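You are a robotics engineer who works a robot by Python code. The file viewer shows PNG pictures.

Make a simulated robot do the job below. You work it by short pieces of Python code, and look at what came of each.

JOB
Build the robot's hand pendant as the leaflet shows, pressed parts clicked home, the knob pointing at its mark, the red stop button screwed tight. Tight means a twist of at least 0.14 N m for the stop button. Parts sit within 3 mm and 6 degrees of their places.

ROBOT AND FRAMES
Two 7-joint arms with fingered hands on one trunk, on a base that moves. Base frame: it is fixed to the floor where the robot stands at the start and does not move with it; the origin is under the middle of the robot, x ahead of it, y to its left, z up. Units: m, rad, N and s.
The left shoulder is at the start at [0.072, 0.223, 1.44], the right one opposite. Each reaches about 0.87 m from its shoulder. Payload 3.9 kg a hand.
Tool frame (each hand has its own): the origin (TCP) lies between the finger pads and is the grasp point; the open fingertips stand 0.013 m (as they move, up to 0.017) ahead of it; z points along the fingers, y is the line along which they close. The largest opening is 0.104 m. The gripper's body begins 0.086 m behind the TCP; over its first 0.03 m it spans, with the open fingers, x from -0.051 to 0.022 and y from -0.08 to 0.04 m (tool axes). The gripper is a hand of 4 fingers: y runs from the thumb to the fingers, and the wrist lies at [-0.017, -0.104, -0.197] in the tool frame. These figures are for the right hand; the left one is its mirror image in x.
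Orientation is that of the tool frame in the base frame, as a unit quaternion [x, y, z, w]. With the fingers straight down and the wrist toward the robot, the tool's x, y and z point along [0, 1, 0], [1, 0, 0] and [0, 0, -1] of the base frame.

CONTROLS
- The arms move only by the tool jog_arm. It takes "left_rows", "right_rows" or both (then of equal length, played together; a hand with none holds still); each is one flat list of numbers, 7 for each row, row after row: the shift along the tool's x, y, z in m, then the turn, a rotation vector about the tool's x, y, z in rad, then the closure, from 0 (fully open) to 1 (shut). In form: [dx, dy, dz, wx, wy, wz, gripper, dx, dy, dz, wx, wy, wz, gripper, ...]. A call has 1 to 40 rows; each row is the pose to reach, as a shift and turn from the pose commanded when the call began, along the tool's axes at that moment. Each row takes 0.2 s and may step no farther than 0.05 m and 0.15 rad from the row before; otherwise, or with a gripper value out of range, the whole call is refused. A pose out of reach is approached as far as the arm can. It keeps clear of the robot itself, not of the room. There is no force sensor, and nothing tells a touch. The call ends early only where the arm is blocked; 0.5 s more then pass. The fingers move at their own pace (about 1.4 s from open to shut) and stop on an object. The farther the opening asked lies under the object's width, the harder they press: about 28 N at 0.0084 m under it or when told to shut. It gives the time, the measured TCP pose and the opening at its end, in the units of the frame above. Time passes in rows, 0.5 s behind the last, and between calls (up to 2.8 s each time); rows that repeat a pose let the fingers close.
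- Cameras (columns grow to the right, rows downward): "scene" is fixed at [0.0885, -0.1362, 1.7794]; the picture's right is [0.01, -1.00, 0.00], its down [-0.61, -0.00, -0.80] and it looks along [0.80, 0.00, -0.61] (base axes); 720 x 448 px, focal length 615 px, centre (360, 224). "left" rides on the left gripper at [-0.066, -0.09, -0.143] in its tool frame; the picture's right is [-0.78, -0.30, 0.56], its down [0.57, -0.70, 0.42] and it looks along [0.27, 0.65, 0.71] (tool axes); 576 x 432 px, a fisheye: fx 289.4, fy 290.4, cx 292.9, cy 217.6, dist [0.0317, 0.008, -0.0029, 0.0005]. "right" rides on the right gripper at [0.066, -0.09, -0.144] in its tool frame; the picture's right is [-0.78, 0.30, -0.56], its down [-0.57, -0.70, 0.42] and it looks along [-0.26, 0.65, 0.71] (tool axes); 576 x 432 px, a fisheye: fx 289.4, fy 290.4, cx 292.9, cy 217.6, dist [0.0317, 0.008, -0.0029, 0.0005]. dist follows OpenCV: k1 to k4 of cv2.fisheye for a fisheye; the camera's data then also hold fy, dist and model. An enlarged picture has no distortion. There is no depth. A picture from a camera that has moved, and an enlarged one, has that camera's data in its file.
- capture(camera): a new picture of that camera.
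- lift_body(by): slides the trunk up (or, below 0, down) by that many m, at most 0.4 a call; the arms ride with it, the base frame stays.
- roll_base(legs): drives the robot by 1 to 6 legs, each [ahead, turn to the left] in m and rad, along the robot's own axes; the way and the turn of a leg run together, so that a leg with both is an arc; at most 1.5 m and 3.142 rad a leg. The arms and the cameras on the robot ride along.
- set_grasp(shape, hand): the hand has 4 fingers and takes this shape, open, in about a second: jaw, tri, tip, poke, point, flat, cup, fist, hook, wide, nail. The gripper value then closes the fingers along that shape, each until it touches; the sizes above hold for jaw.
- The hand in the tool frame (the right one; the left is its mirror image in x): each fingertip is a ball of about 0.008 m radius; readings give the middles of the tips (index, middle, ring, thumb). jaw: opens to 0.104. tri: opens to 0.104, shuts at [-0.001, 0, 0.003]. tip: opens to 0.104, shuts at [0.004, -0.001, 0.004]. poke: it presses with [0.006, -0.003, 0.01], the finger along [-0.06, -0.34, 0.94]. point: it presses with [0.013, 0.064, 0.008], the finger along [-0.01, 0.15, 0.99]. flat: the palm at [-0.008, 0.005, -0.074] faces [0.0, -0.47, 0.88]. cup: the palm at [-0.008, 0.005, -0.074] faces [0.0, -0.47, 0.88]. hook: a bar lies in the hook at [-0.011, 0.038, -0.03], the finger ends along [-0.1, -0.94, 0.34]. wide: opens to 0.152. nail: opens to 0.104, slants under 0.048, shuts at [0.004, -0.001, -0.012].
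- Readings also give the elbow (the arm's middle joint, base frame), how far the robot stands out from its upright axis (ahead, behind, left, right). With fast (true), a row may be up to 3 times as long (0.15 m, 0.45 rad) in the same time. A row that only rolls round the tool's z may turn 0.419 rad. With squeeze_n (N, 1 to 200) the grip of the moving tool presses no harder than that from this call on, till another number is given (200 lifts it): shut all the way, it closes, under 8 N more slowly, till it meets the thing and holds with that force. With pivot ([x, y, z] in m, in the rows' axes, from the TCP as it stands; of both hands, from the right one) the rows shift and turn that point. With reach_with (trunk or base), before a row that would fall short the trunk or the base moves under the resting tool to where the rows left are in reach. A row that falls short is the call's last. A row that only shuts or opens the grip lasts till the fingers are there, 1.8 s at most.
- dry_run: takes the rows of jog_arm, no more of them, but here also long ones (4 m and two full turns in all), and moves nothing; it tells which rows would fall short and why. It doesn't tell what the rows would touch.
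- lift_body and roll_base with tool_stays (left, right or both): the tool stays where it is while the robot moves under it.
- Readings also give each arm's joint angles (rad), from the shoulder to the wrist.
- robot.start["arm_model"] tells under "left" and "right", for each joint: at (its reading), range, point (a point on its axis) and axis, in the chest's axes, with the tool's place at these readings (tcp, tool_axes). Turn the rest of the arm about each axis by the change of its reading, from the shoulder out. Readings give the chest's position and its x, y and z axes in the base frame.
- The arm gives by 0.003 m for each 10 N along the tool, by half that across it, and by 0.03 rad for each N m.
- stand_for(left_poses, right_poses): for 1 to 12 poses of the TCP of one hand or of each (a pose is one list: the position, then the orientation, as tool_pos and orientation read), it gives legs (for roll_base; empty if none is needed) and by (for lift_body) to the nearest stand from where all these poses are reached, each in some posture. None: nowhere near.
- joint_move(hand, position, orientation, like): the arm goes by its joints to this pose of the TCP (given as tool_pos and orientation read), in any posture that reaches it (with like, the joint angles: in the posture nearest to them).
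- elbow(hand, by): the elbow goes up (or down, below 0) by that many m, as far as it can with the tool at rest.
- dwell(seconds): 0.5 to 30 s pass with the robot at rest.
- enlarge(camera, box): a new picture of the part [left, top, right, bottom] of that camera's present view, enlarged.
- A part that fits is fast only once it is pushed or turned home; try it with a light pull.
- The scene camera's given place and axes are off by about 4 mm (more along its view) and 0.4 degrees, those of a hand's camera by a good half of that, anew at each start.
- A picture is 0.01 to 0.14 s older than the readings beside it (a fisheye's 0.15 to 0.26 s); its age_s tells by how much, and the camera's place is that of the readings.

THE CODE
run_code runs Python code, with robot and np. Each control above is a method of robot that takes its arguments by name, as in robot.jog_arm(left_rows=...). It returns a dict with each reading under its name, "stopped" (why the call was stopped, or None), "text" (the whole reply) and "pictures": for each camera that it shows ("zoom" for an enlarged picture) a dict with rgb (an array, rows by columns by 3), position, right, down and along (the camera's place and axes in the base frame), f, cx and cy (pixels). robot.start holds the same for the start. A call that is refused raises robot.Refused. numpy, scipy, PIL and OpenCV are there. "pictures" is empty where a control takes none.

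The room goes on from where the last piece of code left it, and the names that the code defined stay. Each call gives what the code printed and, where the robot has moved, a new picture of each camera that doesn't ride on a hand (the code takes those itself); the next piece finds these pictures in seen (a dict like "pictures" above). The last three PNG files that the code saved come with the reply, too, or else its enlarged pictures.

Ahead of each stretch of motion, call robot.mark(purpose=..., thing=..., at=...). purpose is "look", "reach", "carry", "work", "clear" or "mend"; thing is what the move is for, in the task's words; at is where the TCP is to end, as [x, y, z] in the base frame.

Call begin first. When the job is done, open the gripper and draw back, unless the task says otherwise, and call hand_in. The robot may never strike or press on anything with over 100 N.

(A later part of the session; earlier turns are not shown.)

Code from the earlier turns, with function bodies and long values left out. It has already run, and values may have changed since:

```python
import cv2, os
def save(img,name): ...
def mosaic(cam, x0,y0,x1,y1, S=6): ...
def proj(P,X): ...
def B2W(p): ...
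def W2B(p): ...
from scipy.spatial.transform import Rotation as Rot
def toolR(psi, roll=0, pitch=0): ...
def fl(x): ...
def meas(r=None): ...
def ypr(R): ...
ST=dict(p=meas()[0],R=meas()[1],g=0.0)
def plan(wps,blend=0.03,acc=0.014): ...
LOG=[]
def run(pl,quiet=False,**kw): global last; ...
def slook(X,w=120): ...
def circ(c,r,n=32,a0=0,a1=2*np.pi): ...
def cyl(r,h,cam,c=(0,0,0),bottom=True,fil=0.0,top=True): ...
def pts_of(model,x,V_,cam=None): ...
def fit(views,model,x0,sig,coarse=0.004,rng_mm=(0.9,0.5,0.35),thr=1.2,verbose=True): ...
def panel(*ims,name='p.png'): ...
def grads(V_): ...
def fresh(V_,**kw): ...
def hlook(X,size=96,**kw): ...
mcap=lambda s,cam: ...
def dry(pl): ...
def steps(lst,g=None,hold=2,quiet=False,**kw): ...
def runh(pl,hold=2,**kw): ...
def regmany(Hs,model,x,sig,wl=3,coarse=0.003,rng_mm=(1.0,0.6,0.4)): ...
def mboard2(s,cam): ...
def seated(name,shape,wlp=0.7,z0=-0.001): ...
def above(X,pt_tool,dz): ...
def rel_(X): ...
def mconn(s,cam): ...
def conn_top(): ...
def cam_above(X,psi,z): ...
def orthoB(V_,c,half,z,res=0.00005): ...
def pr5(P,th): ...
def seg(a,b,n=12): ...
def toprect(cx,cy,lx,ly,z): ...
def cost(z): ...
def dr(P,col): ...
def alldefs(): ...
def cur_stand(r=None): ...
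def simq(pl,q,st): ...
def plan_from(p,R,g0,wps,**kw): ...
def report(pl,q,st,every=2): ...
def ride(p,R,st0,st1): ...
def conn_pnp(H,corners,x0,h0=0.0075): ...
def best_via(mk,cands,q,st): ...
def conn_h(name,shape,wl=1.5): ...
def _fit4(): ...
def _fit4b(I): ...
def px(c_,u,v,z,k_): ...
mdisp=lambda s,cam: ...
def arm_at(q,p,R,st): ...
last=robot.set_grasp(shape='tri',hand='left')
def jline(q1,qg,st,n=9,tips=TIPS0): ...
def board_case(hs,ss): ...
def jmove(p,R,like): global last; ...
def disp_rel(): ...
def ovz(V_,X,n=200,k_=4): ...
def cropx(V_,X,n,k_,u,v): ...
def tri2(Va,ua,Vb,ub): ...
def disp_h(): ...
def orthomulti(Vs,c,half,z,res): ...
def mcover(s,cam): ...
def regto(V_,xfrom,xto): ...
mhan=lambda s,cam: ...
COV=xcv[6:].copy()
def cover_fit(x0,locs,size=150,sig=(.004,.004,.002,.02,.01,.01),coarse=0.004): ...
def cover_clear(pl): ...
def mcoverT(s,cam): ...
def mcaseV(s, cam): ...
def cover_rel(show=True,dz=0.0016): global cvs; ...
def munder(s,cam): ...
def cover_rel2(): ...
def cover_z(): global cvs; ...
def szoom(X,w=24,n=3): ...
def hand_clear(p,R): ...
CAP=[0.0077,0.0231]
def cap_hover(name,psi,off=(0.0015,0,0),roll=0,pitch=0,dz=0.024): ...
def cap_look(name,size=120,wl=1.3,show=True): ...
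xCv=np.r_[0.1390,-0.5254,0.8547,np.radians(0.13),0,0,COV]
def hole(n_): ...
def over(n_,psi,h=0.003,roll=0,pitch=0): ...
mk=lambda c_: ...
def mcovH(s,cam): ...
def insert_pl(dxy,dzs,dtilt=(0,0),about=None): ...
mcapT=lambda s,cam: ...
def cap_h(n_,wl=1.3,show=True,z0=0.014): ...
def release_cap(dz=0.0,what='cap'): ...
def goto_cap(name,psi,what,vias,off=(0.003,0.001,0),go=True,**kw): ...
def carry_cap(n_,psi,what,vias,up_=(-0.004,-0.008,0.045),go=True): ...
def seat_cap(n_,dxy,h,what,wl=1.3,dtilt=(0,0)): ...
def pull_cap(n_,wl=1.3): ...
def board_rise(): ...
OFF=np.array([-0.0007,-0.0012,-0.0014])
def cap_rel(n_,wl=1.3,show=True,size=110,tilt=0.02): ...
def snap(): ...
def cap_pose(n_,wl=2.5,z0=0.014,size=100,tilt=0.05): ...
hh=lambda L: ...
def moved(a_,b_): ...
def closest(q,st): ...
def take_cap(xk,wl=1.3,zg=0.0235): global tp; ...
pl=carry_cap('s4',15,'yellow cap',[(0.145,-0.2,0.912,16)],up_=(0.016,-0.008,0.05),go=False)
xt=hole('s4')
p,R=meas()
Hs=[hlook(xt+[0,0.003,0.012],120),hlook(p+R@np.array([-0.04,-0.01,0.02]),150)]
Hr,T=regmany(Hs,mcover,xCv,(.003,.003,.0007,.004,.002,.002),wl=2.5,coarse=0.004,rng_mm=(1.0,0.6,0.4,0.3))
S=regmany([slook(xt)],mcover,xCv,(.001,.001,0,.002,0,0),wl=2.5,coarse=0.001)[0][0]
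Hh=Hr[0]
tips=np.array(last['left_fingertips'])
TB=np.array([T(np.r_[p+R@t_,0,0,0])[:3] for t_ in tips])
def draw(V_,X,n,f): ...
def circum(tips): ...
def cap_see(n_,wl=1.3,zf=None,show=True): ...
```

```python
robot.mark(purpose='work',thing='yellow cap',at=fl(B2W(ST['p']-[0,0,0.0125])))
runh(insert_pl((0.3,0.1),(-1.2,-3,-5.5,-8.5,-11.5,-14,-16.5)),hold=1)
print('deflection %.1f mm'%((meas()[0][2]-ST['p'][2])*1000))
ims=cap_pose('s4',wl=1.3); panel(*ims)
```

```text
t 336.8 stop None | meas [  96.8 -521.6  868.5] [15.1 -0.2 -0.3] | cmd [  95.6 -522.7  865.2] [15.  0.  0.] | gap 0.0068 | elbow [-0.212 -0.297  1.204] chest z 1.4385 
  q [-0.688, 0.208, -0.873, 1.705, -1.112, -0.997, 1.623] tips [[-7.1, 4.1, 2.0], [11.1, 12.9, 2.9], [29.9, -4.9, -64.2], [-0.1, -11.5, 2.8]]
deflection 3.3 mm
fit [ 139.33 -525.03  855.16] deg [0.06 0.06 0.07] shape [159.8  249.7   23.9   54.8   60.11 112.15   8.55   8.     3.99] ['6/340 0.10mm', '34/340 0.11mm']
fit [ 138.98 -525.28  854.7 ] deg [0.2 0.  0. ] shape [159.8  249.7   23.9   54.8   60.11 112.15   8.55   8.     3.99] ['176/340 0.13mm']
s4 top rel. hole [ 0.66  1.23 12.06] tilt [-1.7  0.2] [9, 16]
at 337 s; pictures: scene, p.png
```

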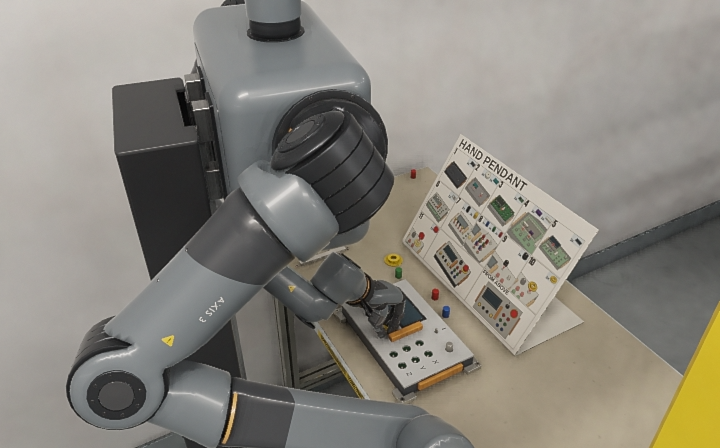

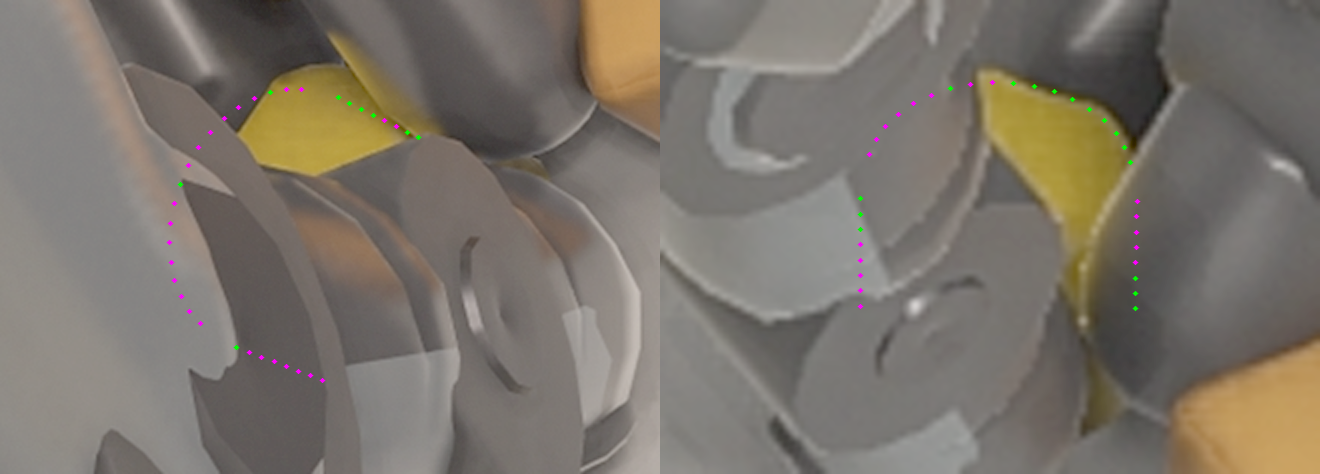

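```python
q=np.array(last['left_joint angles']); st=cur_stand()
for psi in(-70,-80,-90):
    pl=goto_cap('blu1',psi,'blue cap',[(0.19,-0.512,0.897,psi*0.7)],off=(0.0005,0.002,0),go=False)
    ph,Rh=cap_hover('blu1',psi,(0.0005,0.002,0)); print(psi,np.round(hand_clear(ph-[0,0,0.024],Rh),3),dry(pl))
tp=np.array([0.001,-0.0003,0.0222])
for n_ in('zL','zR','xR'):
    pt,Rt=over(n_,-50,-0.010); pl2=plan([(ST['p']+[0,0,0.03],ST['R'],1,0.04),(pt+[0,0,0.03],Rt,1,0.04),(pt,Rt,1,0.04)]); report(pl2,q,st,0); print(n_,dry(pl2))
```

```text
rows 15 min leaf 0.035 wall 0.127 margin 0.43 maxerr 0.0000 maxdq 0.16 end [ 0.34  0.94 -1.35  1.79  0.42 -0.35  0.27]
-70 [0.023 0.458] every row is in reach
rows 17 min leaf 0.040 wall 0.121 margin 0.43 maxerr 0.0000 maxdq 0.17 end [ 0.56  0.98 -1.57  1.79  0.62 -0.25  0.11]
-80 [0.028 0.442] every row is in reach
rows 18 min leaf 0.044 wall 0.116 margin 0.43 maxerr 0.0000 maxdq 0.20 end [ 0.83  0.96 -1.85  1.77  0.86 -0.12 -0.06]
-90 [0.032 0.43 ] every row is in reach
rows 14 min leaf 0.176 wall 0.169 margin 0.43 maxerr 0.0000 maxdq 0.09 end [-0.33  0.61 -1.14  1.86 -0.52 -0.62  0.75]
zL every row is in reach
rows 14 min leaf 0.177 wall 0.195 margin 0.43 maxerr 0.0000 maxdq 0.09 end [-0.31  0.51 -1.16  1.81 -0.52 -0.67  0.72]
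zR every row is in reach
rows 14 min leaf 0.126 wall 0.201 margin 0.43 maxerr 0.0000 maxdq 0.11 end [-0.18  0.5  -1.11  1.78 -0.32 -0.68  0.63]
xR every row is in reach
at 337 s; pictures: scene
```

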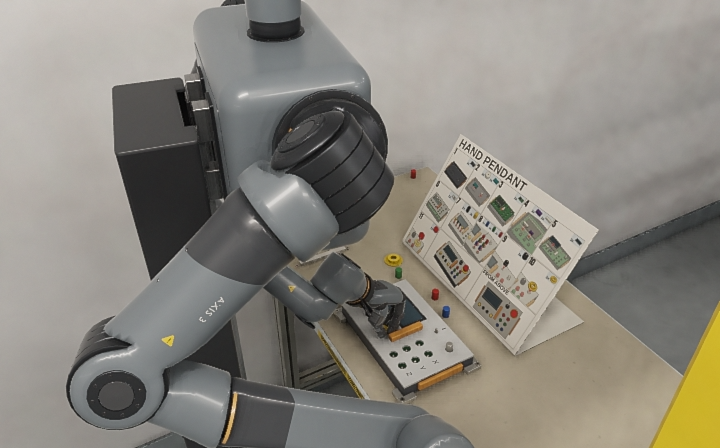

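```python
steps([[-0.3,0,-1.8]],hold=1,quiet=True); print('deflection %.1f mm'%((meas()[0][2]-ST['p'][2])*1000))
d=(meas()[0][2]-ST['p'][2])*1000
release_cap(d,'yellow cap')
pl=goto_cap('blu1',-80,'blue cap',[(0.19,-0.512,0.897,-56)],off=(0.0005,0.002,0))
xk,Hk_=cap_look('blu1',show=False)
ims=[cap_h(n_,wl,show=False) for n_,wl in(('s1',1.3),('s2',2.5),('s3',2.5),('s4',1.3))]
panel(Hk_,np.vstack([np.hstack([cv2.resize(i,None,fx=0.5,fy=0.5) for i in ims[j:j+2]]) for j in(0,2)]))
```

```text
deflection 4.7 mm
rows 17 min leaf 0.040 wall 0.121 margin 0.43 maxerr 0.0000 maxdq 0.17 end [ 0.55  0.98 -1.57  1.78  0.61 -0.25  0.13]
t 343.4 stop None | meas [ 252.5 -509.5  866.3] [-79.9   0.   -0.1] | cmd [ 250.9 -510.1  867.8] [-80.   0.   0.] | gap 0.0266 | elbow [ 0.138 -0.164  1.29 ] chest z 1.4405 
  q [0.559, 0.979, -1.578, 1.778, 0.592, -0.237, 0.145] tips [[-9.4, 20.3, 4.9], [10.9, 21.6, 4.2], [30.1, -7.4, -53.6], [0.5, -21.8, 3.2]]
fit [ 252.29 -510.    821.3 ] deg [0. 0. 0.] shape [ 7.76 23.18] ['41/50 0.08mm']
fit [ 252.38 -510.08  821.13] deg [0. 0. 0.] shape [ 7.76 23.18] ['41/50 0.08mm']
in tool [-0.3  0.4 26.5]
fit [ 138.91 -525.55  854.7 ] deg [0.09 0.   0.  ] shape [159.8  249.7   23.9   54.8   60.11 112.15   8.55   8.     3.99] ['133/340 0.16mm']
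s1 top over cover 13.99 [-0.52  0.29] 18
fit [ 138.99 -525.48  854.7 ] deg [0.17 0.   0.  ] shape [159.8  249.7   23.9   54.8   60.11 112.15   8.55   8.     3.99] ['171/340 0.16mm']
s2 top over cover 13.75 [-0.43  0.24] 18
fit [ 139.04 -525.38  854.7 ] deg [0.19 0.   0.  ] shape [159.8  249.7   23.9   54.8   60.11 112.15   8.55   8.     3.99] ['210/340 0.16mm']
s3 top over cover 13.45 [-0.32  0.19] 18
fit [ 139.   -525.31  854.7 ] deg [0.19 0.   0.  ] shape [159.8  249.7   23.9   54.8   60.11 112.15   8.55   8.     3.99] ['209/340 0.14mm']
s4 top over cover 14.57 [-0.41  0.25] 18
at 343 s; pictures: scene, p.png
```

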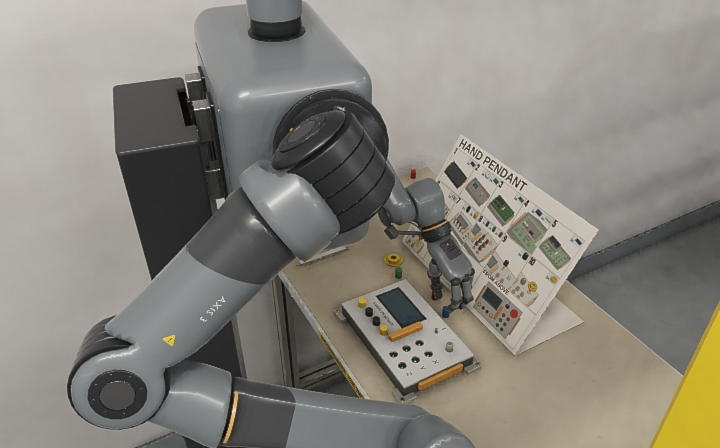

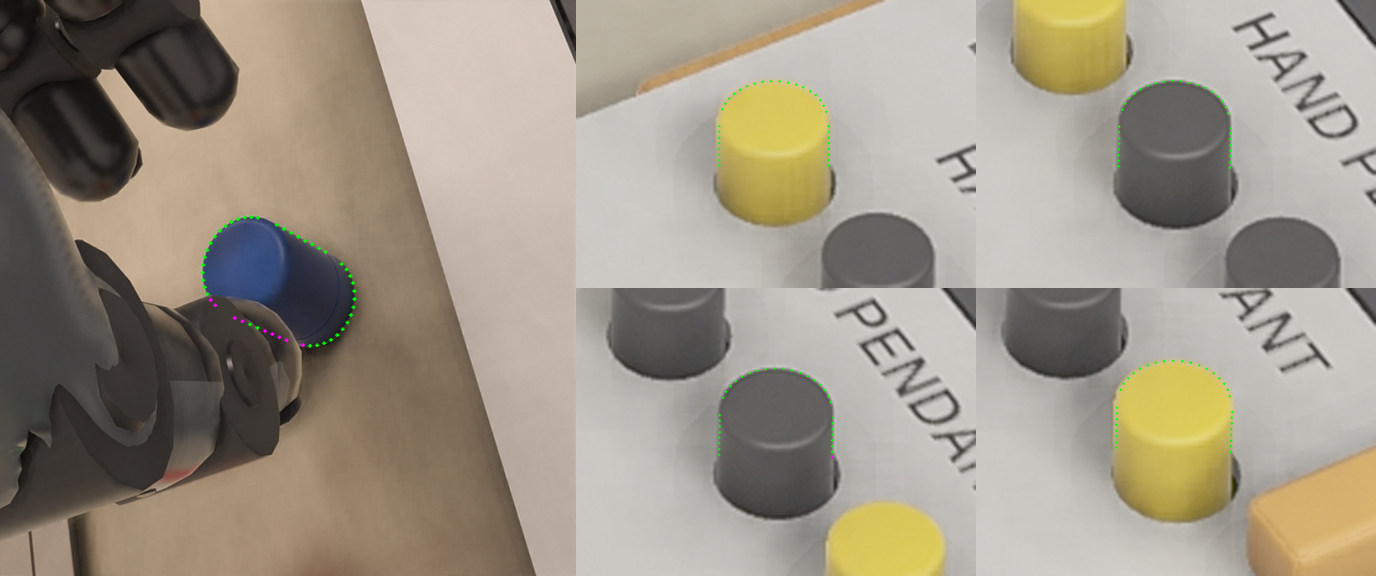

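```python
def top_press(n_,psi,what,vias=(),ztop=0.0134,dn=(0.0015,0.004,0.0065,0.0065,0.0065),purpose='mend',go=True,tc=(-0.0035,0.0015)):
    R=toolR(psi); yt=R[:,1]; b0=hole(n_)+OFF-R@np.array([tc[0],tc[1],0]); b0[2]=0.8537+ztop+0.0119
    pl=plan([(v[:3],toolR(v[3]),v[4],0.04) for v in vias]+[(b0+[0,0,0.011],R,1.0,0.04),(b0+[0,0,0.002],R,1.0,0.005)])
    pl+=[(b0+[0,0,-d]-yt*d*0.3,R,1.0) for d in dn]
    report(pl,np.array(last['left_joint angles']),cur_stand(),0)
    if go:
        robot.mark(purpose=purpose,thing=what,at=fl(B2W(b0))); run(pl,squeeze_n=200)
        print('deflection %.1f mm'%((meas()[0][2]-ST['p'][2])*1000),'off',((meas()[0]-b0)*1000).round(1))
    return b0
p0=ST['p']
b0=top_press('s4',-62,'yellow cap',[(p0[0]-0.012,p0[1],0.893,-80,0.78)])
panel(cv2.resize(szoom(hole('s4')+[0,0.01,0.01],70,1),None,fx=1.3,fy=1.3),hlook(hole('s4')+[0,0,0.01],130)['rgb'])
```

```text
rows 14 min leaf 0.049 wall 0.111 margin 0.47 maxerr 0.0000 maxdq 0.20 end [-0.28  0.86 -1.13  1.97 -0.25 -0.47  0.51]
t 346.6 stop None | meas [  97.3 -517.   879.4] [-62.   -0.1  -0.5] | cmd [  95.7 -512.   872.5] [-62.   0.   0.] | gap 0.0002 | elbow [-0.064 -0.137  1.24 ] chest z 1.44 
  q [-0.269, 0.874, -1.129, 1.995, -0.241, -0.473, 0.517] tips [[-6.6, 3.9, 3.5], [10.6, 1.2, 2.1], [30.3, -5.8, -61.7], [0.5, -4.0, 2.1]]
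deflection 6.9 mm off [ 0.6 -3.3  0.4]
at 347 s; pictures: scene, p.png
```

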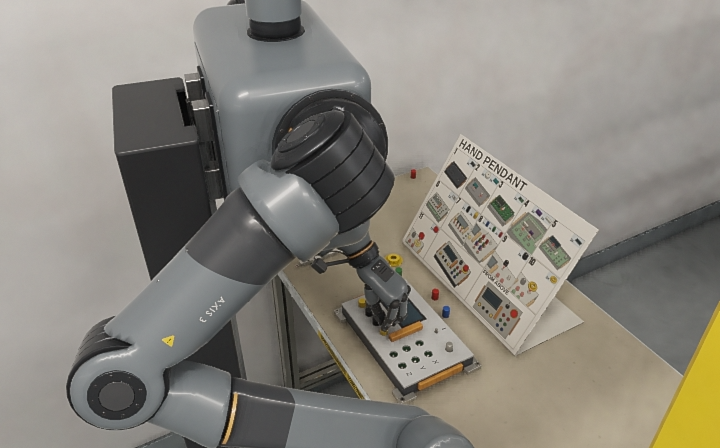

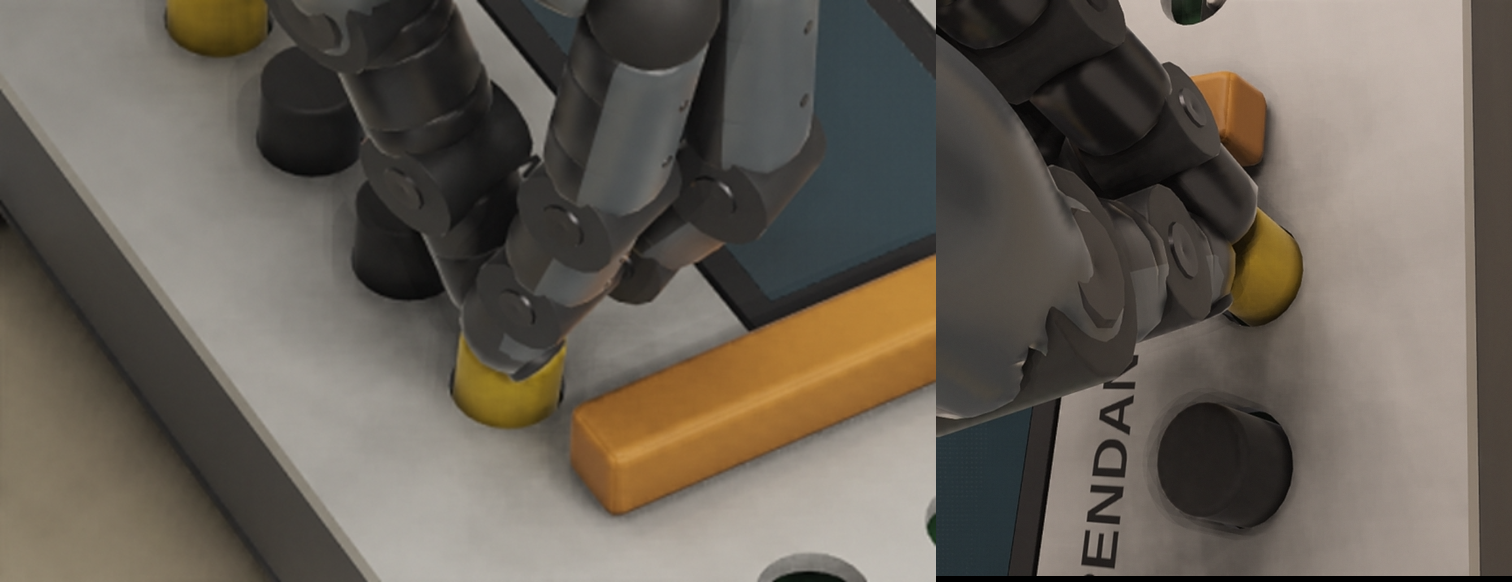

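```python
ims=cap_pose('s4',wl=1.3)
robot.mark(purpose='reach',thing='blue cap',at=fl(B2W(np.array([0.251,-0.510,0.844]))))
p0=ST['p']; R0_=ST['R']
pl=[(b0+[0,0,-0.001],R0_,1.0)]+plan_from(b0+[0,0,-0.001],R0_,1.0,[(b0+[0.004,0.002,0.012],R0_,1.0,0.02),(b0+[0.03,0.004,0.018],toolR(-65),0.9,0.03)])
runh(pl,hold=1)
i4=cap_h('s4',1.3,show=False); i3=cap_h('s3',2.5,show=False); panel(i4,i3)
```

```text
fit [ 138.44 -527.37  854.27] deg [ 0.05 -0.15  0.12] shape [159.8  249.7   23.9   54.8   60.11 112.15   8.55   8.     3.99] ['17/340 0.10mm', '65/340 0.12mm']
fit [ 138.95 -525.29  854.7 ] deg [0.19 0.   0.  ] shape [159.8  249.7   23.9   54.8   60.11 112.15   8.55   8.     3.99] ['195/340 0.14mm']
s4 top rel. hole [ 0.22 -0.13 13.8 ] tilt [-2.1  0.8] [7, 23]
t 348.1 stop None | meas [ 126.2 -510.2  896.7] [-65.    0.2   0.2] | cmd [ 126.7 -509.7  897. ] [-65.   0.   0.] | gap 0.01 | elbow [-0.024 -0.124  1.252] chest z 1.44 
  q [-0.138, 0.962, -1.171, 2.059, -0.089, -0.504, 0.469] tips [[-7.7, 12.8, 4.2], [11.6, 13.6, 3.0], [30.3, -6.1, -53.9], [-0.3, -13.7, 2.8]]
fit [ 138.99 -525.28  854.7 ] deg [0.19 0.   0.  ] shape [159.8  249.7   23.9   54.8   60.11 112.15   8.55   8.     3.99] ['203/340 0.14mm']
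s4 top over cover 14.71 [-0.38  0.23] 18
fit [ 139.04 -525.3   854.7 ] deg [0.19 0.   0.  ] shape [159.8  249.7   23.9   54.8   60.11 112.15   8.55   8.     3.99] ['187/340 0.16mm']
s3 top over cover 13.43 [-0.34  0.2 ] 18
at 348 s; pictures: scene, p.png
```

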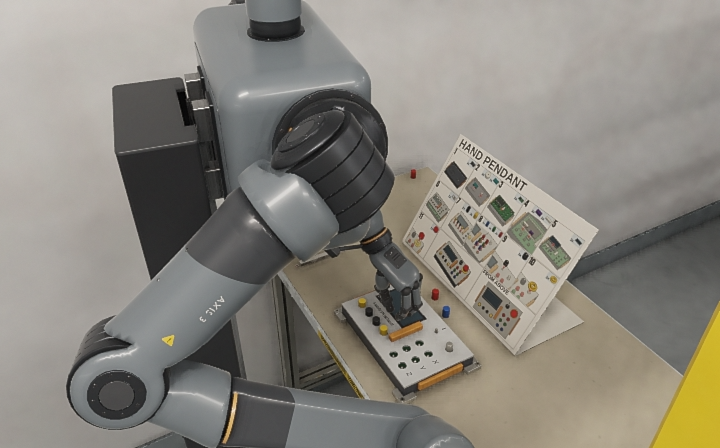

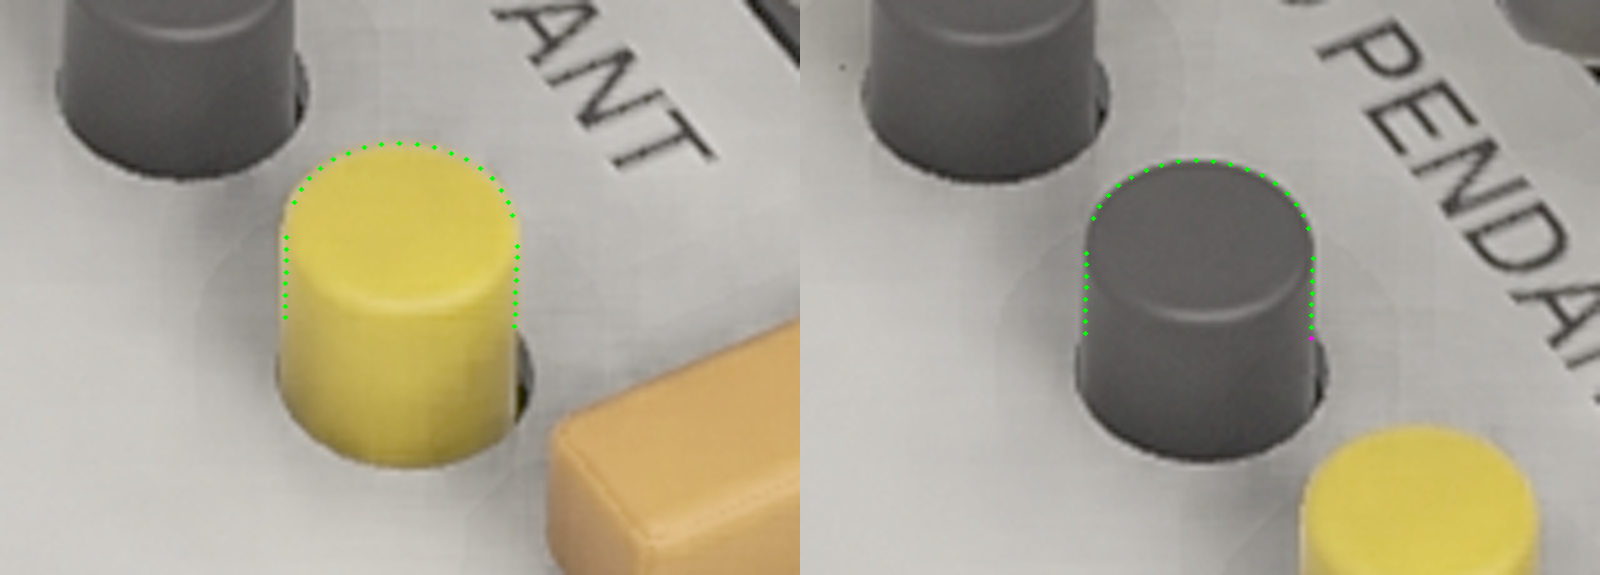

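```python
def caps_both(names,wls,size=110,free_r=0,show=True):
    p,R=meas(); out={}; ims=[]
    Hs=[hlook(hole(n_)+[0,0,0.007],size) for n_ in names]+[hlook(p+R@np.array([-0.04,-0.01,0.04]),150),hlook(hole('zL'),130)]
    Hr,T=regmany(Hs,mcover,xCv,(.003,.003,.002,.004,.003,.003),wl=2.5,coarse=0.004,rng_mm=(1.0,0.6,0.4,0.3))
    m=lambda s,cam:cyl(s[0],0.011,cam,c=(0,0,-0.011),fil=0.001,bottom=False)
    for n_,wl,H in zip(names,wls,Hr):
        xt=hole(n_); S=regmany([slook(xt)],mcover,xCv,(.001,.001,0,.002,0,0),wl=2.5,coarse=0.001)[0][0]
        Q=[fresh(H,wl=wl),fresh(S,wl=wl)]
        x=fit(Q,m,np.r_[xt+[0,0,0.014],0,0,0,CAP],[.002,.002,.003,0,0.05,0.05,free_r,0],coarse=0,rng_mm=(1.2,0.7,0.4),verbose=False)
        print(n_,'top rel. hole',((x[:3]-xt)*1000).round(2),'tilt',np.degrees(x[4:6]).round(1),'r %.2f'%(x[6]*1000),[int(q['ov'][-1][1].sum()) for q in Q]); out[n_]=x
        ims.append(np.vstack([ovz(Q[0],xt+[0,0,0.007],220,2)[:440,:440],np.pad(ovz(Q[1],xt+[0,0,0.008],110,4),((0,0),(0,0),(0,0)))[:440,:440]]))
    if show: panel(*ims)
    return out
XS=caps_both(['s1','s2','s3','s4'],[1.3,2.5,2.5,1.3],free_r=0.0005)
```

```text
fit [ 137.88 -526.46  856.05] deg [0.23 0.36 0.22] shape [159.8  249.7   23.9   54.8   60.11 112.15   8.55   8.     3.99] ['38/340 0.16mm', '36/340 0.13mm', '44/340 0.15mm', '29/340 0.14mm', '86/340 0.15mm', '94/340 0.13mm']
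fit [ 138.99 -525.33  854.7 ] deg [0.15 0.   0.  ] shape [159.8  249.7   23.9   54.8   60.11 112.15   8.55   8.     3.99] ['108/340 0.19mm']
s1 top rel. hole [-0.09  0.54 14.04] tilt [-2.5  3.8] r 7.82 [34, 34]
fit [ 139.02 -525.35  854.7 ] deg [0.18 0.   0.  ] shape [159.8  249.7   23.9   54.8   60.11 112.15   8.55   8.     3.99] ['145/340 0.18mm']
s2 top rel. hole [-0.02  0.53 13.2 ] tilt [0.2 1.7] r 7.87 [31, 33]
fit [ 139.04 -525.31  854.7 ] deg [0.19 0.   0.  ] shape [159.8  249.7   23.9   54.8   60.11 112.15   8.55   8.     3.99] ['185/340 0.16mm']
s3 top rel. hole [ 0.01  0.52 12.72] tilt [0.8 0.8] r 7.93 [30, 33]
fit [ 138.99 -525.28  854.7 ] deg [0.19 0.   0.  ] shape [159.8  249.7   23.9   54.8   60.11 112.15   8.55   8.     3.99] ['201/340 0.14mm']
s4 top rel. hole [-0.03  0.73 14.  ] tilt [0.4 0.3] r 7.88 [34, 34]
at 348 s; pictures: p.png
```

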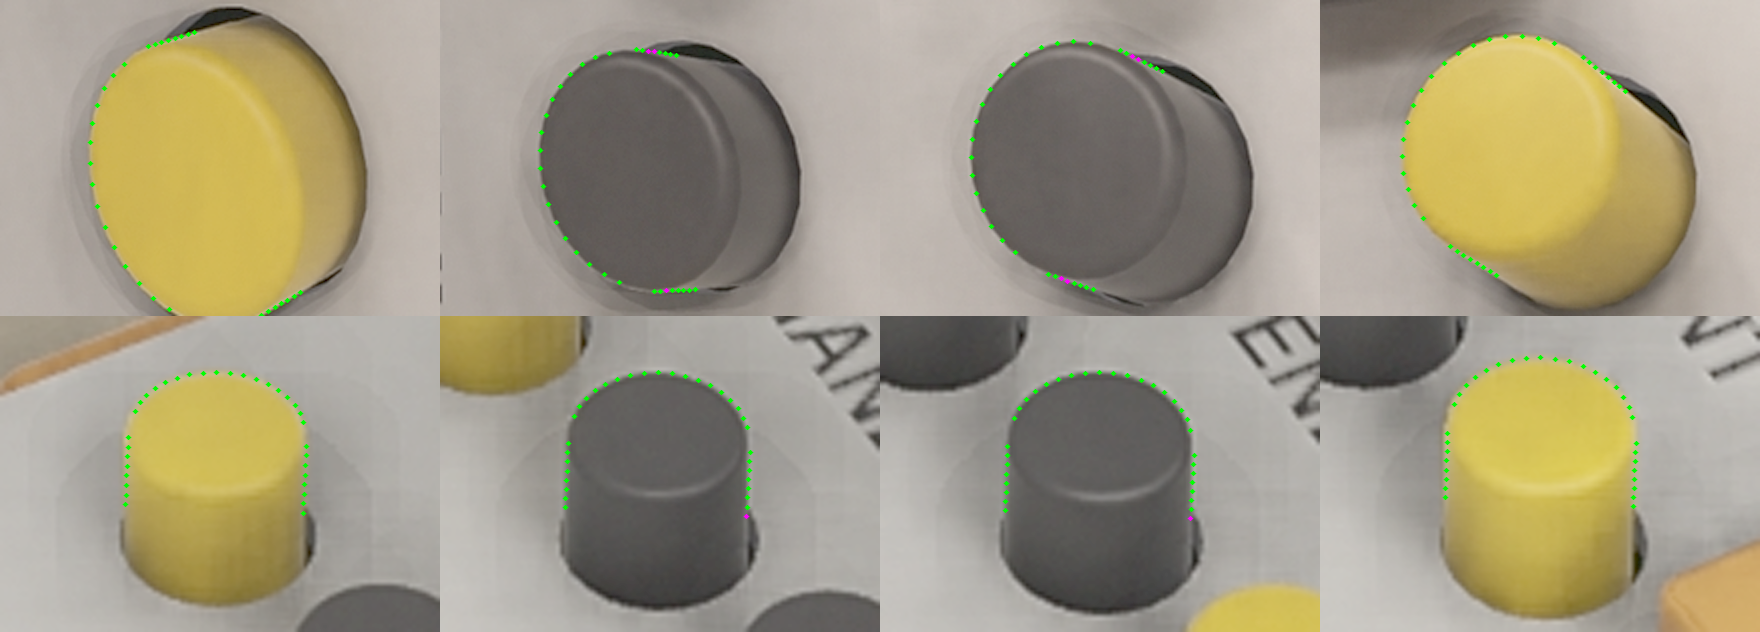

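```python
Ms=[mosaic('scene',395,195,560,360) for _ in range(4)]
Mav=np.mean([m_['rgb'].astype(np.float32) for m_ in Ms],0)
src_=(np.array([[461,135],[598,230],[516,355],[402,243]],np.float32)-[395,195])*6
Hm2=cv2.getPerspectiveTransform(src_.astype(np.float32),np.array([[0,0],[1800,0],[1800,1300],[0,1300]],np.float32))
def leafcrop(x0,y0,w,h,f):
    A=np.array([[f,0,-x0*f],[0,f,-y0*f],[0,0,1.]])
    return np.clip(cv2.warpPerspective(Mav,A@Hm2,(int(w*f),int(h*f)),flags=cv2.INTER_CUBIC),0,255).astype(np.uint8)
def ticks(im,step=100):
    im=im.copy()
    for x in range(0,im.shape[1],step): cv2.line(im,(x,0),(x,10),(255,0,0),1); cv2.putText(im,str(x),(x+2,22),0,0.4,(255,0,0),1)
    for y in range(0,im.shape[0],step): cv2.line(im,(0,y),(10,y),(255,0,0),1); cv2.putText(im,str(y),(12,y+4),0,0.4,(255,0,0),1)
    return im
FIN=leafcrop(440,905,530,365,3.5); save(ticks(FIN),'a.png')
save(ticks(np.hstack([leafcrop(1055,660,700,235,2.6)])),'b.png')
```

```text
at 348 s; pictures: a.png, b.png
```

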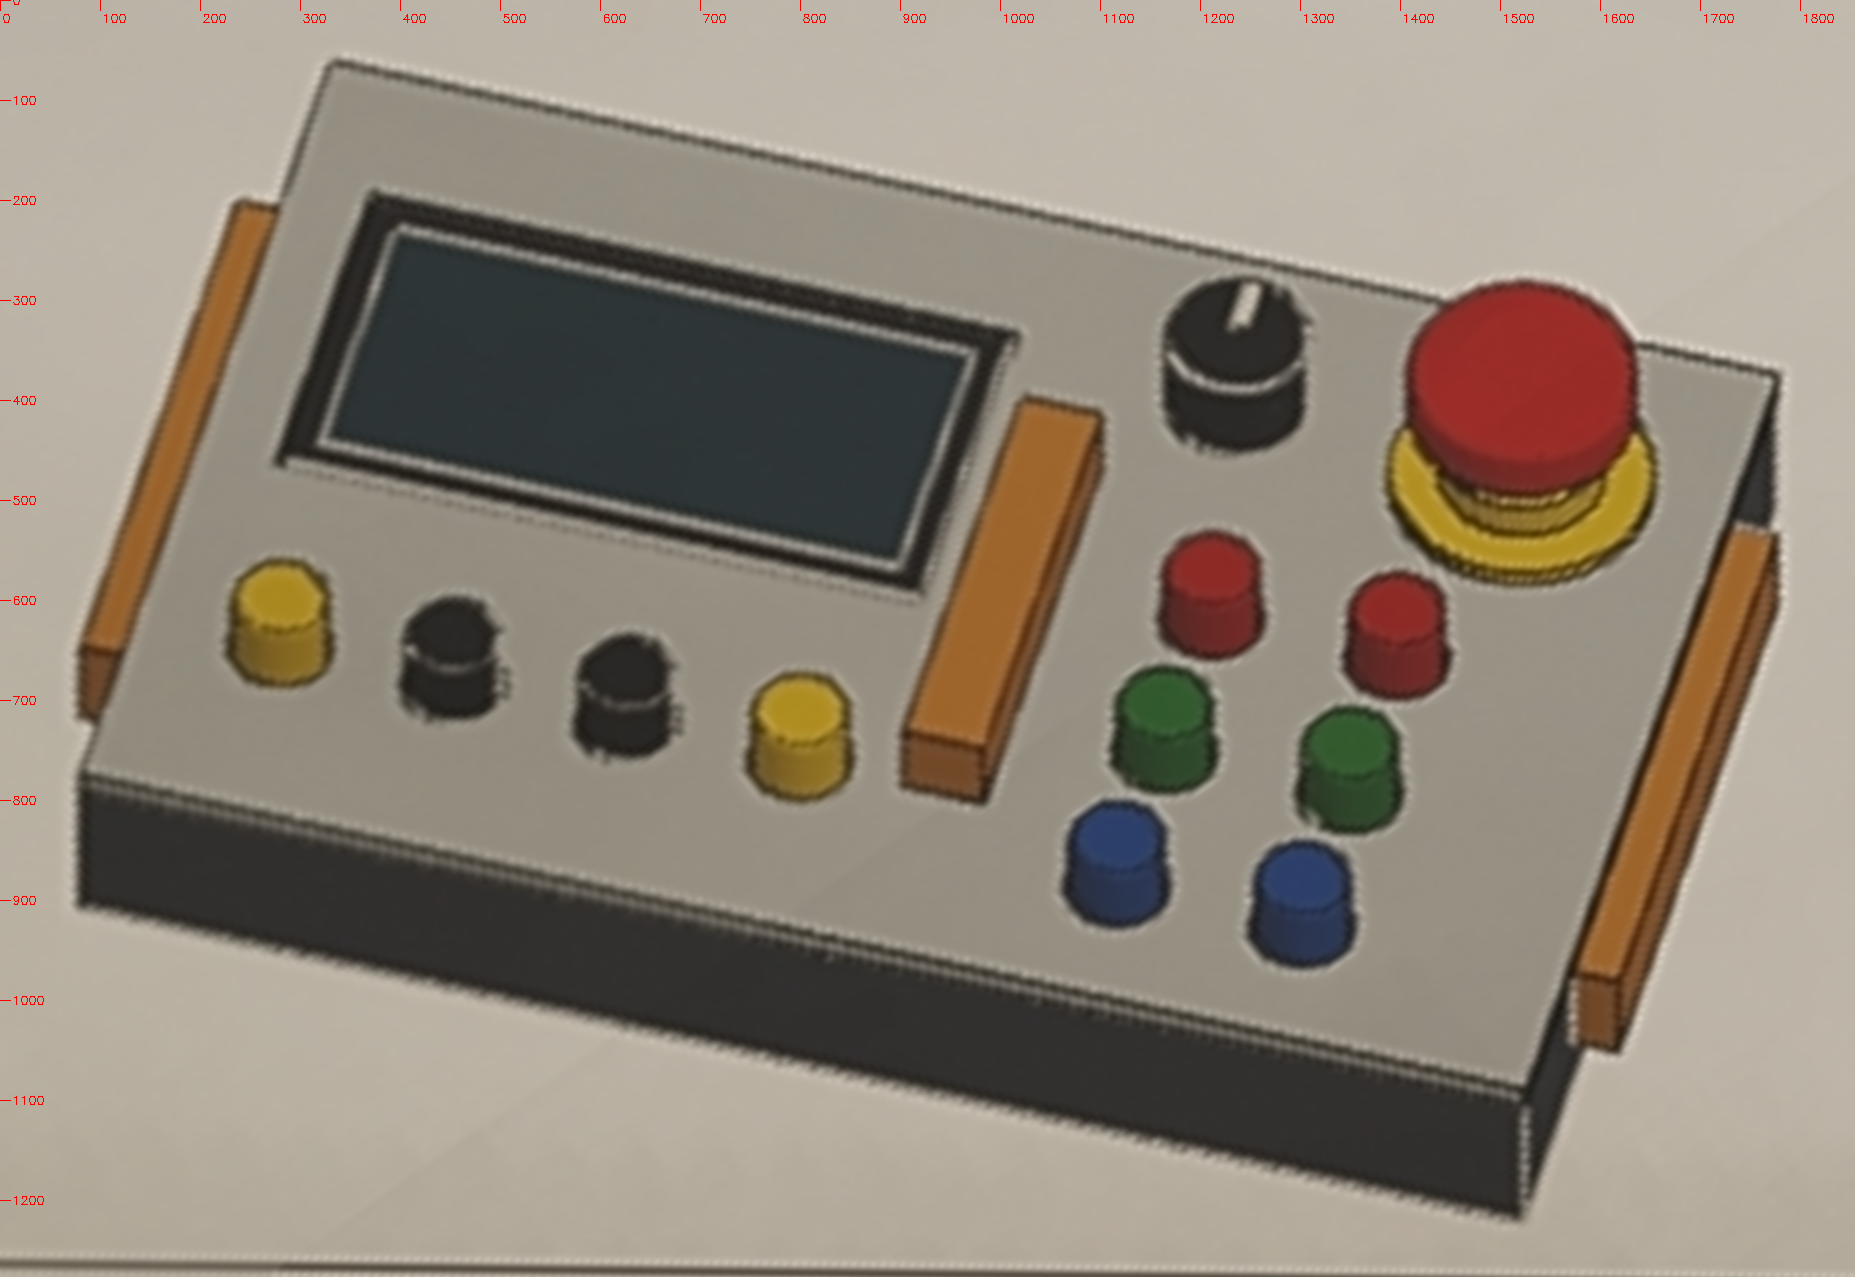

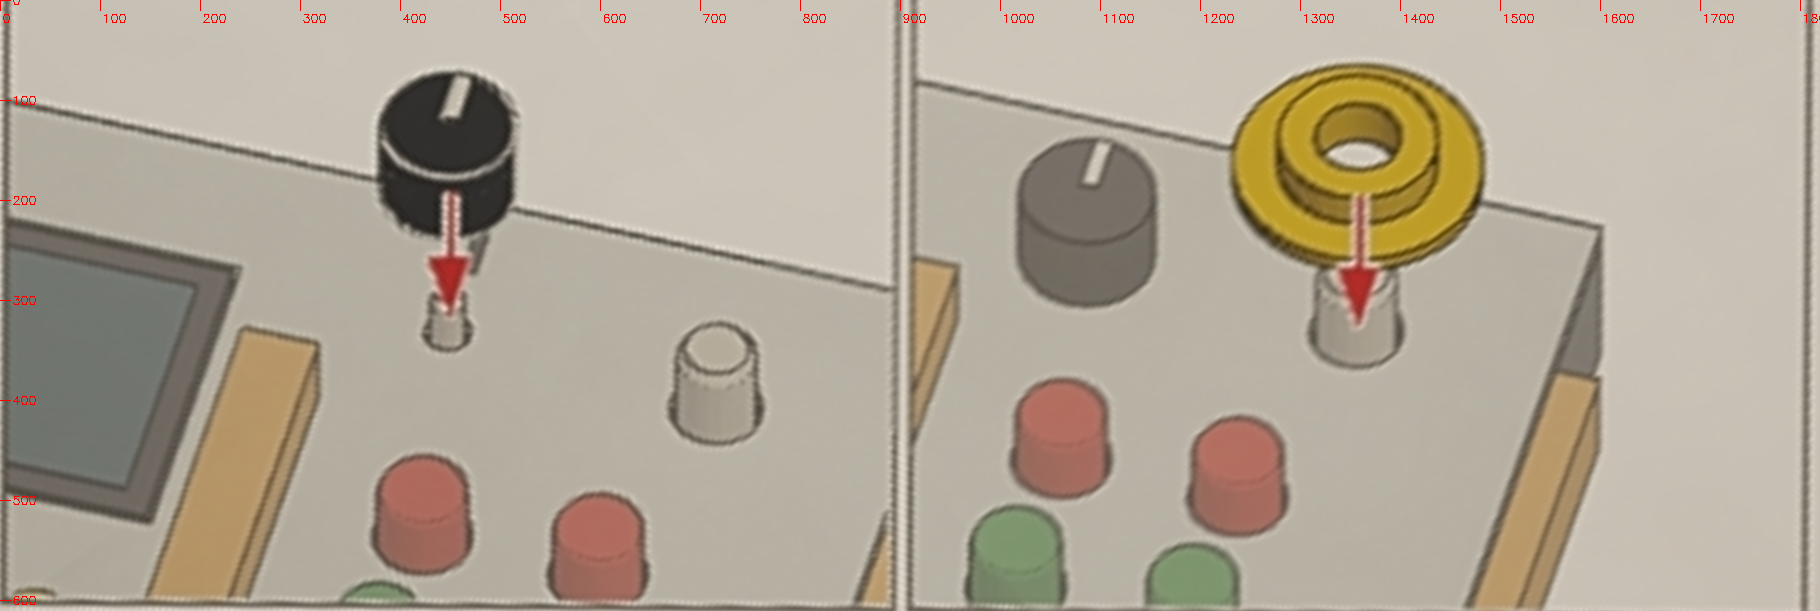

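```python
for st_,r_ in LOG:
    p,R=meas(r_); d=(p-st_['p'])*1000
    if d[2]>2.8:
        dt=st_['R'].T@d; rv=np.degrees(Rot.from_matrix(st_['R'].T@R).as_rotvec())
        el=W2B(r_['left_elbow'])-p; el=st_['R'].T@el
        print(r_['time_s'],'psi %.0f'%ypr(st_['R'])[0],'d tool',dt.round(1),'rot',rv.round(2),'elbow in tool',el.round(2),'gap',r_['left_finger_gap'])
for st_,r_ in LOG:
    if r_['time_s'] in(301.6,303.7): print(r_['time_s'],(np.array(r_['left_fingertips'])*1000).round(1).tolist(),(meas(r_)[0]*1000).round(1))
```

```text
40.8 psi -4 d tool [-1.4 -2.  -8.4] rot [ 0.36 -0.04  0.06] elbow in tool [ 0.16 -0.36 -0.36] gap 0.0001
64.7 psi -40 d tool [-0.8  1.  -6.5] rot [-0.38 -0.31  0.02] elbow in tool [ 0.13 -0.4  -0.32] gap 0.0001
71.0 psi -11 d tool [-1.1  2.2 -3.3] rot [-0.32 -0.03  0.36] elbow in tool [ 0.07 -0.35 -0.43] gap 0.0407
114.6 psi -65 d tool [ -0.6   2.3 -10.3] rot [-0.07  0.14  0.47] elbow in tool [ 0.09 -0.39 -0.38] gap 0.0
143.7 psi 10 d tool [-2.1  2.4 -2.8] rot [ 0.    0.   -0.07] elbow in tool [ 0.32 -0.14 -0.35] gap 0.0027
157.0 psi -15 d tool [-1.2  2.7 -3. ] rot [-0.24  0.09 -0.14] elbow in tool [ 0.29 -0.2  -0.38] gap 0.0961
158.3 psi -15 d tool [-2.2  3.7 -3.7] rot [-1.47 -0.3  -0.14] elbow in tool [ 0.29 -0.2  -0.39] gap 0.0
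159.6 psi -15 d tool [-3.2  3.1 -7.8] rot [-2.25 -0.51 -0.02] elbow in tool [ 0.29 -0.2  -0.38] gap 0.0
160.7 psi -15 d tool [ -4.    5.1 -11.6] rot [-3.37 -0.76 -0.36] elbow in tool [ 0.29 -0.2  -0.39] gap 0.0
180.0 psi -167 d tool [-1.   1.6 -3.4] rot [-0.09 -0.4  -0.31] elbow in tool [-0.12  0.11 -0.42] gap 0.0025
193.4 psi 10 d tool [-1.8  2.3 -3.8] rot [-0.29 -0.22 -0.18] elbow in tool [ 0.31 -0.1  -0.38] gap 0.0043
221.6 psi 0 d tool [ 0.3  3.  -9.9] rot [-0.77 -0.67  0.04] elbow in tool [ 0.19 -0.37 -0.34] gap 0.0
241.9 psi -90 d tool [  0.6   0.2 -10.5] rot [ 0.3   0.24 -0.19] elbow in tool [-0.03 -0.38 -0.4 ] gap 0.0063
256.0 psi -30 d tool [ 0.6  1.4 -4.1] rot [-0.32  0.28  0.03] elbow in tool [ 0.02 -0.38 -0.41] gap 0.0074
270.8 psi -25 d tool [ 0.2  1.2 -3.5] rot [-0.23 -0.01 -0.01] elbow in tool [ 0.06 -0.39 -0.38] gap 0.0062
284.7 psi -18 d tool [-1.8  1.3 -4.4] rot [-0.1  -0.13 -0.36] elbow in tool [ 0.08 -0.39 -0.37] gap 0.0064
286.7 psi -18 d tool [-0.   1.4 -6.5] rot [-0.09 -0.24 -0.36] elbow in tool [ 0.09 -0.39 -0.37] gap 0.0064
289.9 psi -18 d tool [-0.2  0.9 -4.2] rot [-0.32 -0.26 -0.14] elbow in tool [ 0.09 -0.39 -0.37] gap 0.0047
292.8 psi -18 d tool [-0.9  2.5 -6.7] rot [-0.45 -0.16 -0.25] elbow in tool [ 0.08 -0.39 -0.38] gap 0.0046
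303.7 psi -18 d tool [-3.1  4.6 -9.5] rot [-1.   -0.33 -0.36] elbow in tool [ 0.08 -0.4  -0.37] gap 0.0
317.5 psi -10 d tool [-0.8  1.3 -5. ] rot [-0.23 -0.04 -0.  ] elbow in tool [ 0.1  -0.38 -0.38] gap 0.0062
323.7 psi -10 d tool [-0.4  5.6 -4.7] rot [-0.43 -0.19 -0.  ] elbow in tool [ 0.09 -0.38 -0.38] gap 0.0001
336.8 psi 15 d tool [ 0.7  1.4 -3.3] rot [-0.28 -0.24 -0.05] elbow in tool [ 0.3  -0.24 -0.33] gap 0.0068
337.7 psi 15 d tool [ 0.5  1.6 -4.7] rot [-0.11 -0.04  0.06] elbow in tool [ 0.3  -0.24 -0.34] gap 0.0069
346.6 psi -62 d tool [-1.   5.2 -6.9] rot [-0.5  -0.09 -0.01] elbow in tool [ 0.04 -0.41 -0.36] gap 0.0002
301.6 [[-6.1, 6.2, 4.0], [11.0, 3.2, 2.4], [30.6, -6.7, -57.1], [0.6, -0.1, 2.4]] [  95.  -484.4  885.8]
303.7 [[-7.1, 4.5, 3.5], [11.3, 2.1, 3.1], [30.1, -4.6, -63.3], [1.4, -1.7, 2.1]] [  92.3 -486.8  878.1]
at 348 s; pictures: none, as the robot has not moved
```

```python
def top_press(n_,psi,what,vias=(),ztop=0.0134,dn=(0.0015,0.004,0.0065,0.008,0.008),purpose='mend',go=True,tc=(-0.0048,0.0048),comp=0.7):
    R=toolR(psi); b0=hole(n_)+OFF-R@np.array([tc[0],tc[1],0]); b0[2]=0.8537+ztop+0.0119
    dr_=R@np.array([-0.15,1.0,0])
    pl=plan([(v[:3],toolR(v[3]),v[4],0.04) for v in vias]+[(b0+[0,0,0.010],R,1.0,0.04),(b0+[0,0,0.002],R,1.0,0.005)])
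    pl+=[(b0+[0,0,-d]-dr_*max(d+0.0005,0)*comp,R,1.0) for d in dn]
    report(pl,np.array(last['left_joint angles']),cur_stand(),0)
    if go:
        robot.mark(purpose=purpose,thing=what,at=fl(B2W(b0))); run(pl,squeeze_n=200)
        print('deflection %.1f mm'%((meas()[0][2]-ST['p'][2])*1000),'off in tool',(R.T@(meas()[0]-b0)*1000).round(1))
    return b0
b0=top_press('s4',-62,'yellow cap')
ims=cap_pose('s4',wl=1.3); panel(*ims)
```

```text
rows 9 min leaf 0.165 wall 0.110 margin 0.46 maxerr 0.0000 maxdq 0.08 end [-0.28  0.88 -1.12  1.97 -0.24 -0.45  0.51]
t 350.3 stop None | meas [  94.9 -509.9  879.2] [-61.9  -0.1  -0.9] | cmd [  94.3 -504.5  871. ] [-62.   0.   0.] | gap 0.0001 | elbow [-0.068 -0.133  1.243] chest z 1.4401 
  q [-0.291, 0.883, -1.112, 1.997, -0.246, -0.452, 0.511] tips [[-7.8, 4.6, 3.6], [10.5, 1.5, 2.3], [30.4, -5.5, -63.6], [1.1, -1.1, 1.2]]
deflection 8.2 mm off in tool [-1.  -0.9 -0.2]
fit [ 137.4  -525.75  854.44] deg [ 0.13 -0.14  0.14] shape [159.8  249.7   23.9   54.8   60.11 112.15   8.55   8.     3.99] ['17/340 0.09mm', '57/340 0.13mm']
fit [ 138.86 -525.25  854.7 ] deg [0.19 0.   0.  ] shape [159.8  249.7   23.9   54.8   60.11 112.15   8.55   8.     3.99] ['199/340 0.14mm']
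s4 top rel. hole [-0.54  0.17 15.66] tilt [-1.8  1.8] [12, 19]
at 350 s; pictures: scene, p.png
```

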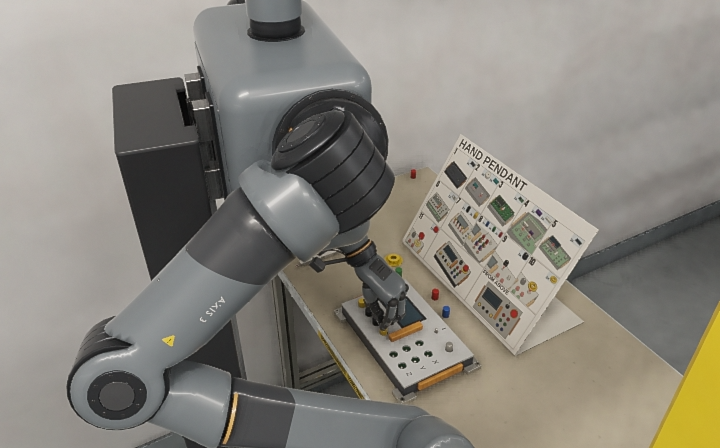

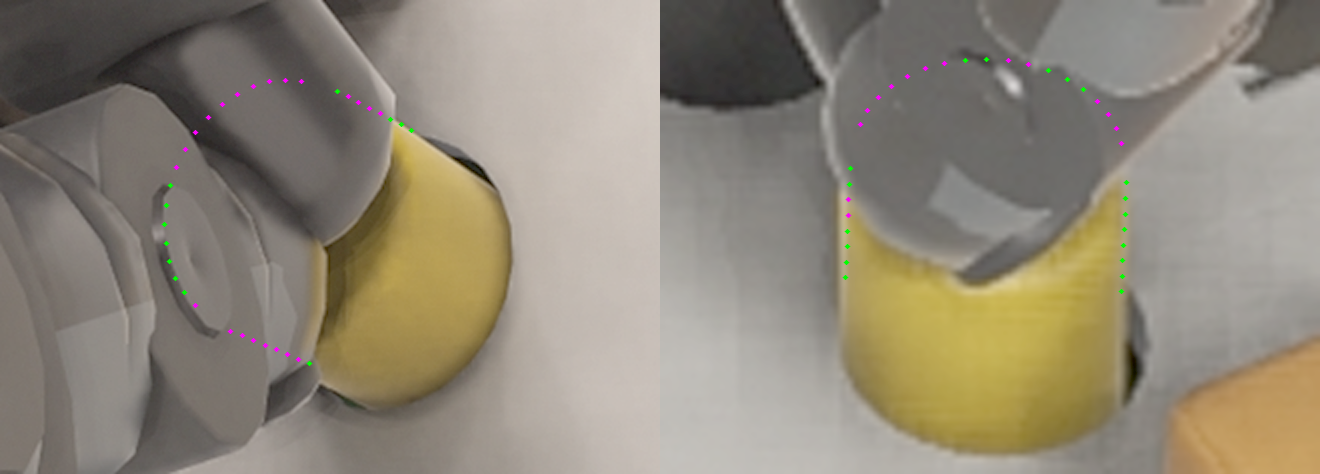

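```python
a_=szoom(hole('s4')+[0,0,0.008],26,4); b_=szoom(hole('s1')+[0,0,0.008],26,4)
panel(ticks(cv2.resize(a_,None,fx=1.3,fy=1.3,interpolation=cv2.INTER_CUBIC),50),ticks(cv2.resize(b_,None,fx=1.3,fy=1.3,interpolation=cv2.INTER_CUBIC),50))
```

```text
at 350 s; pictures: p.png
```

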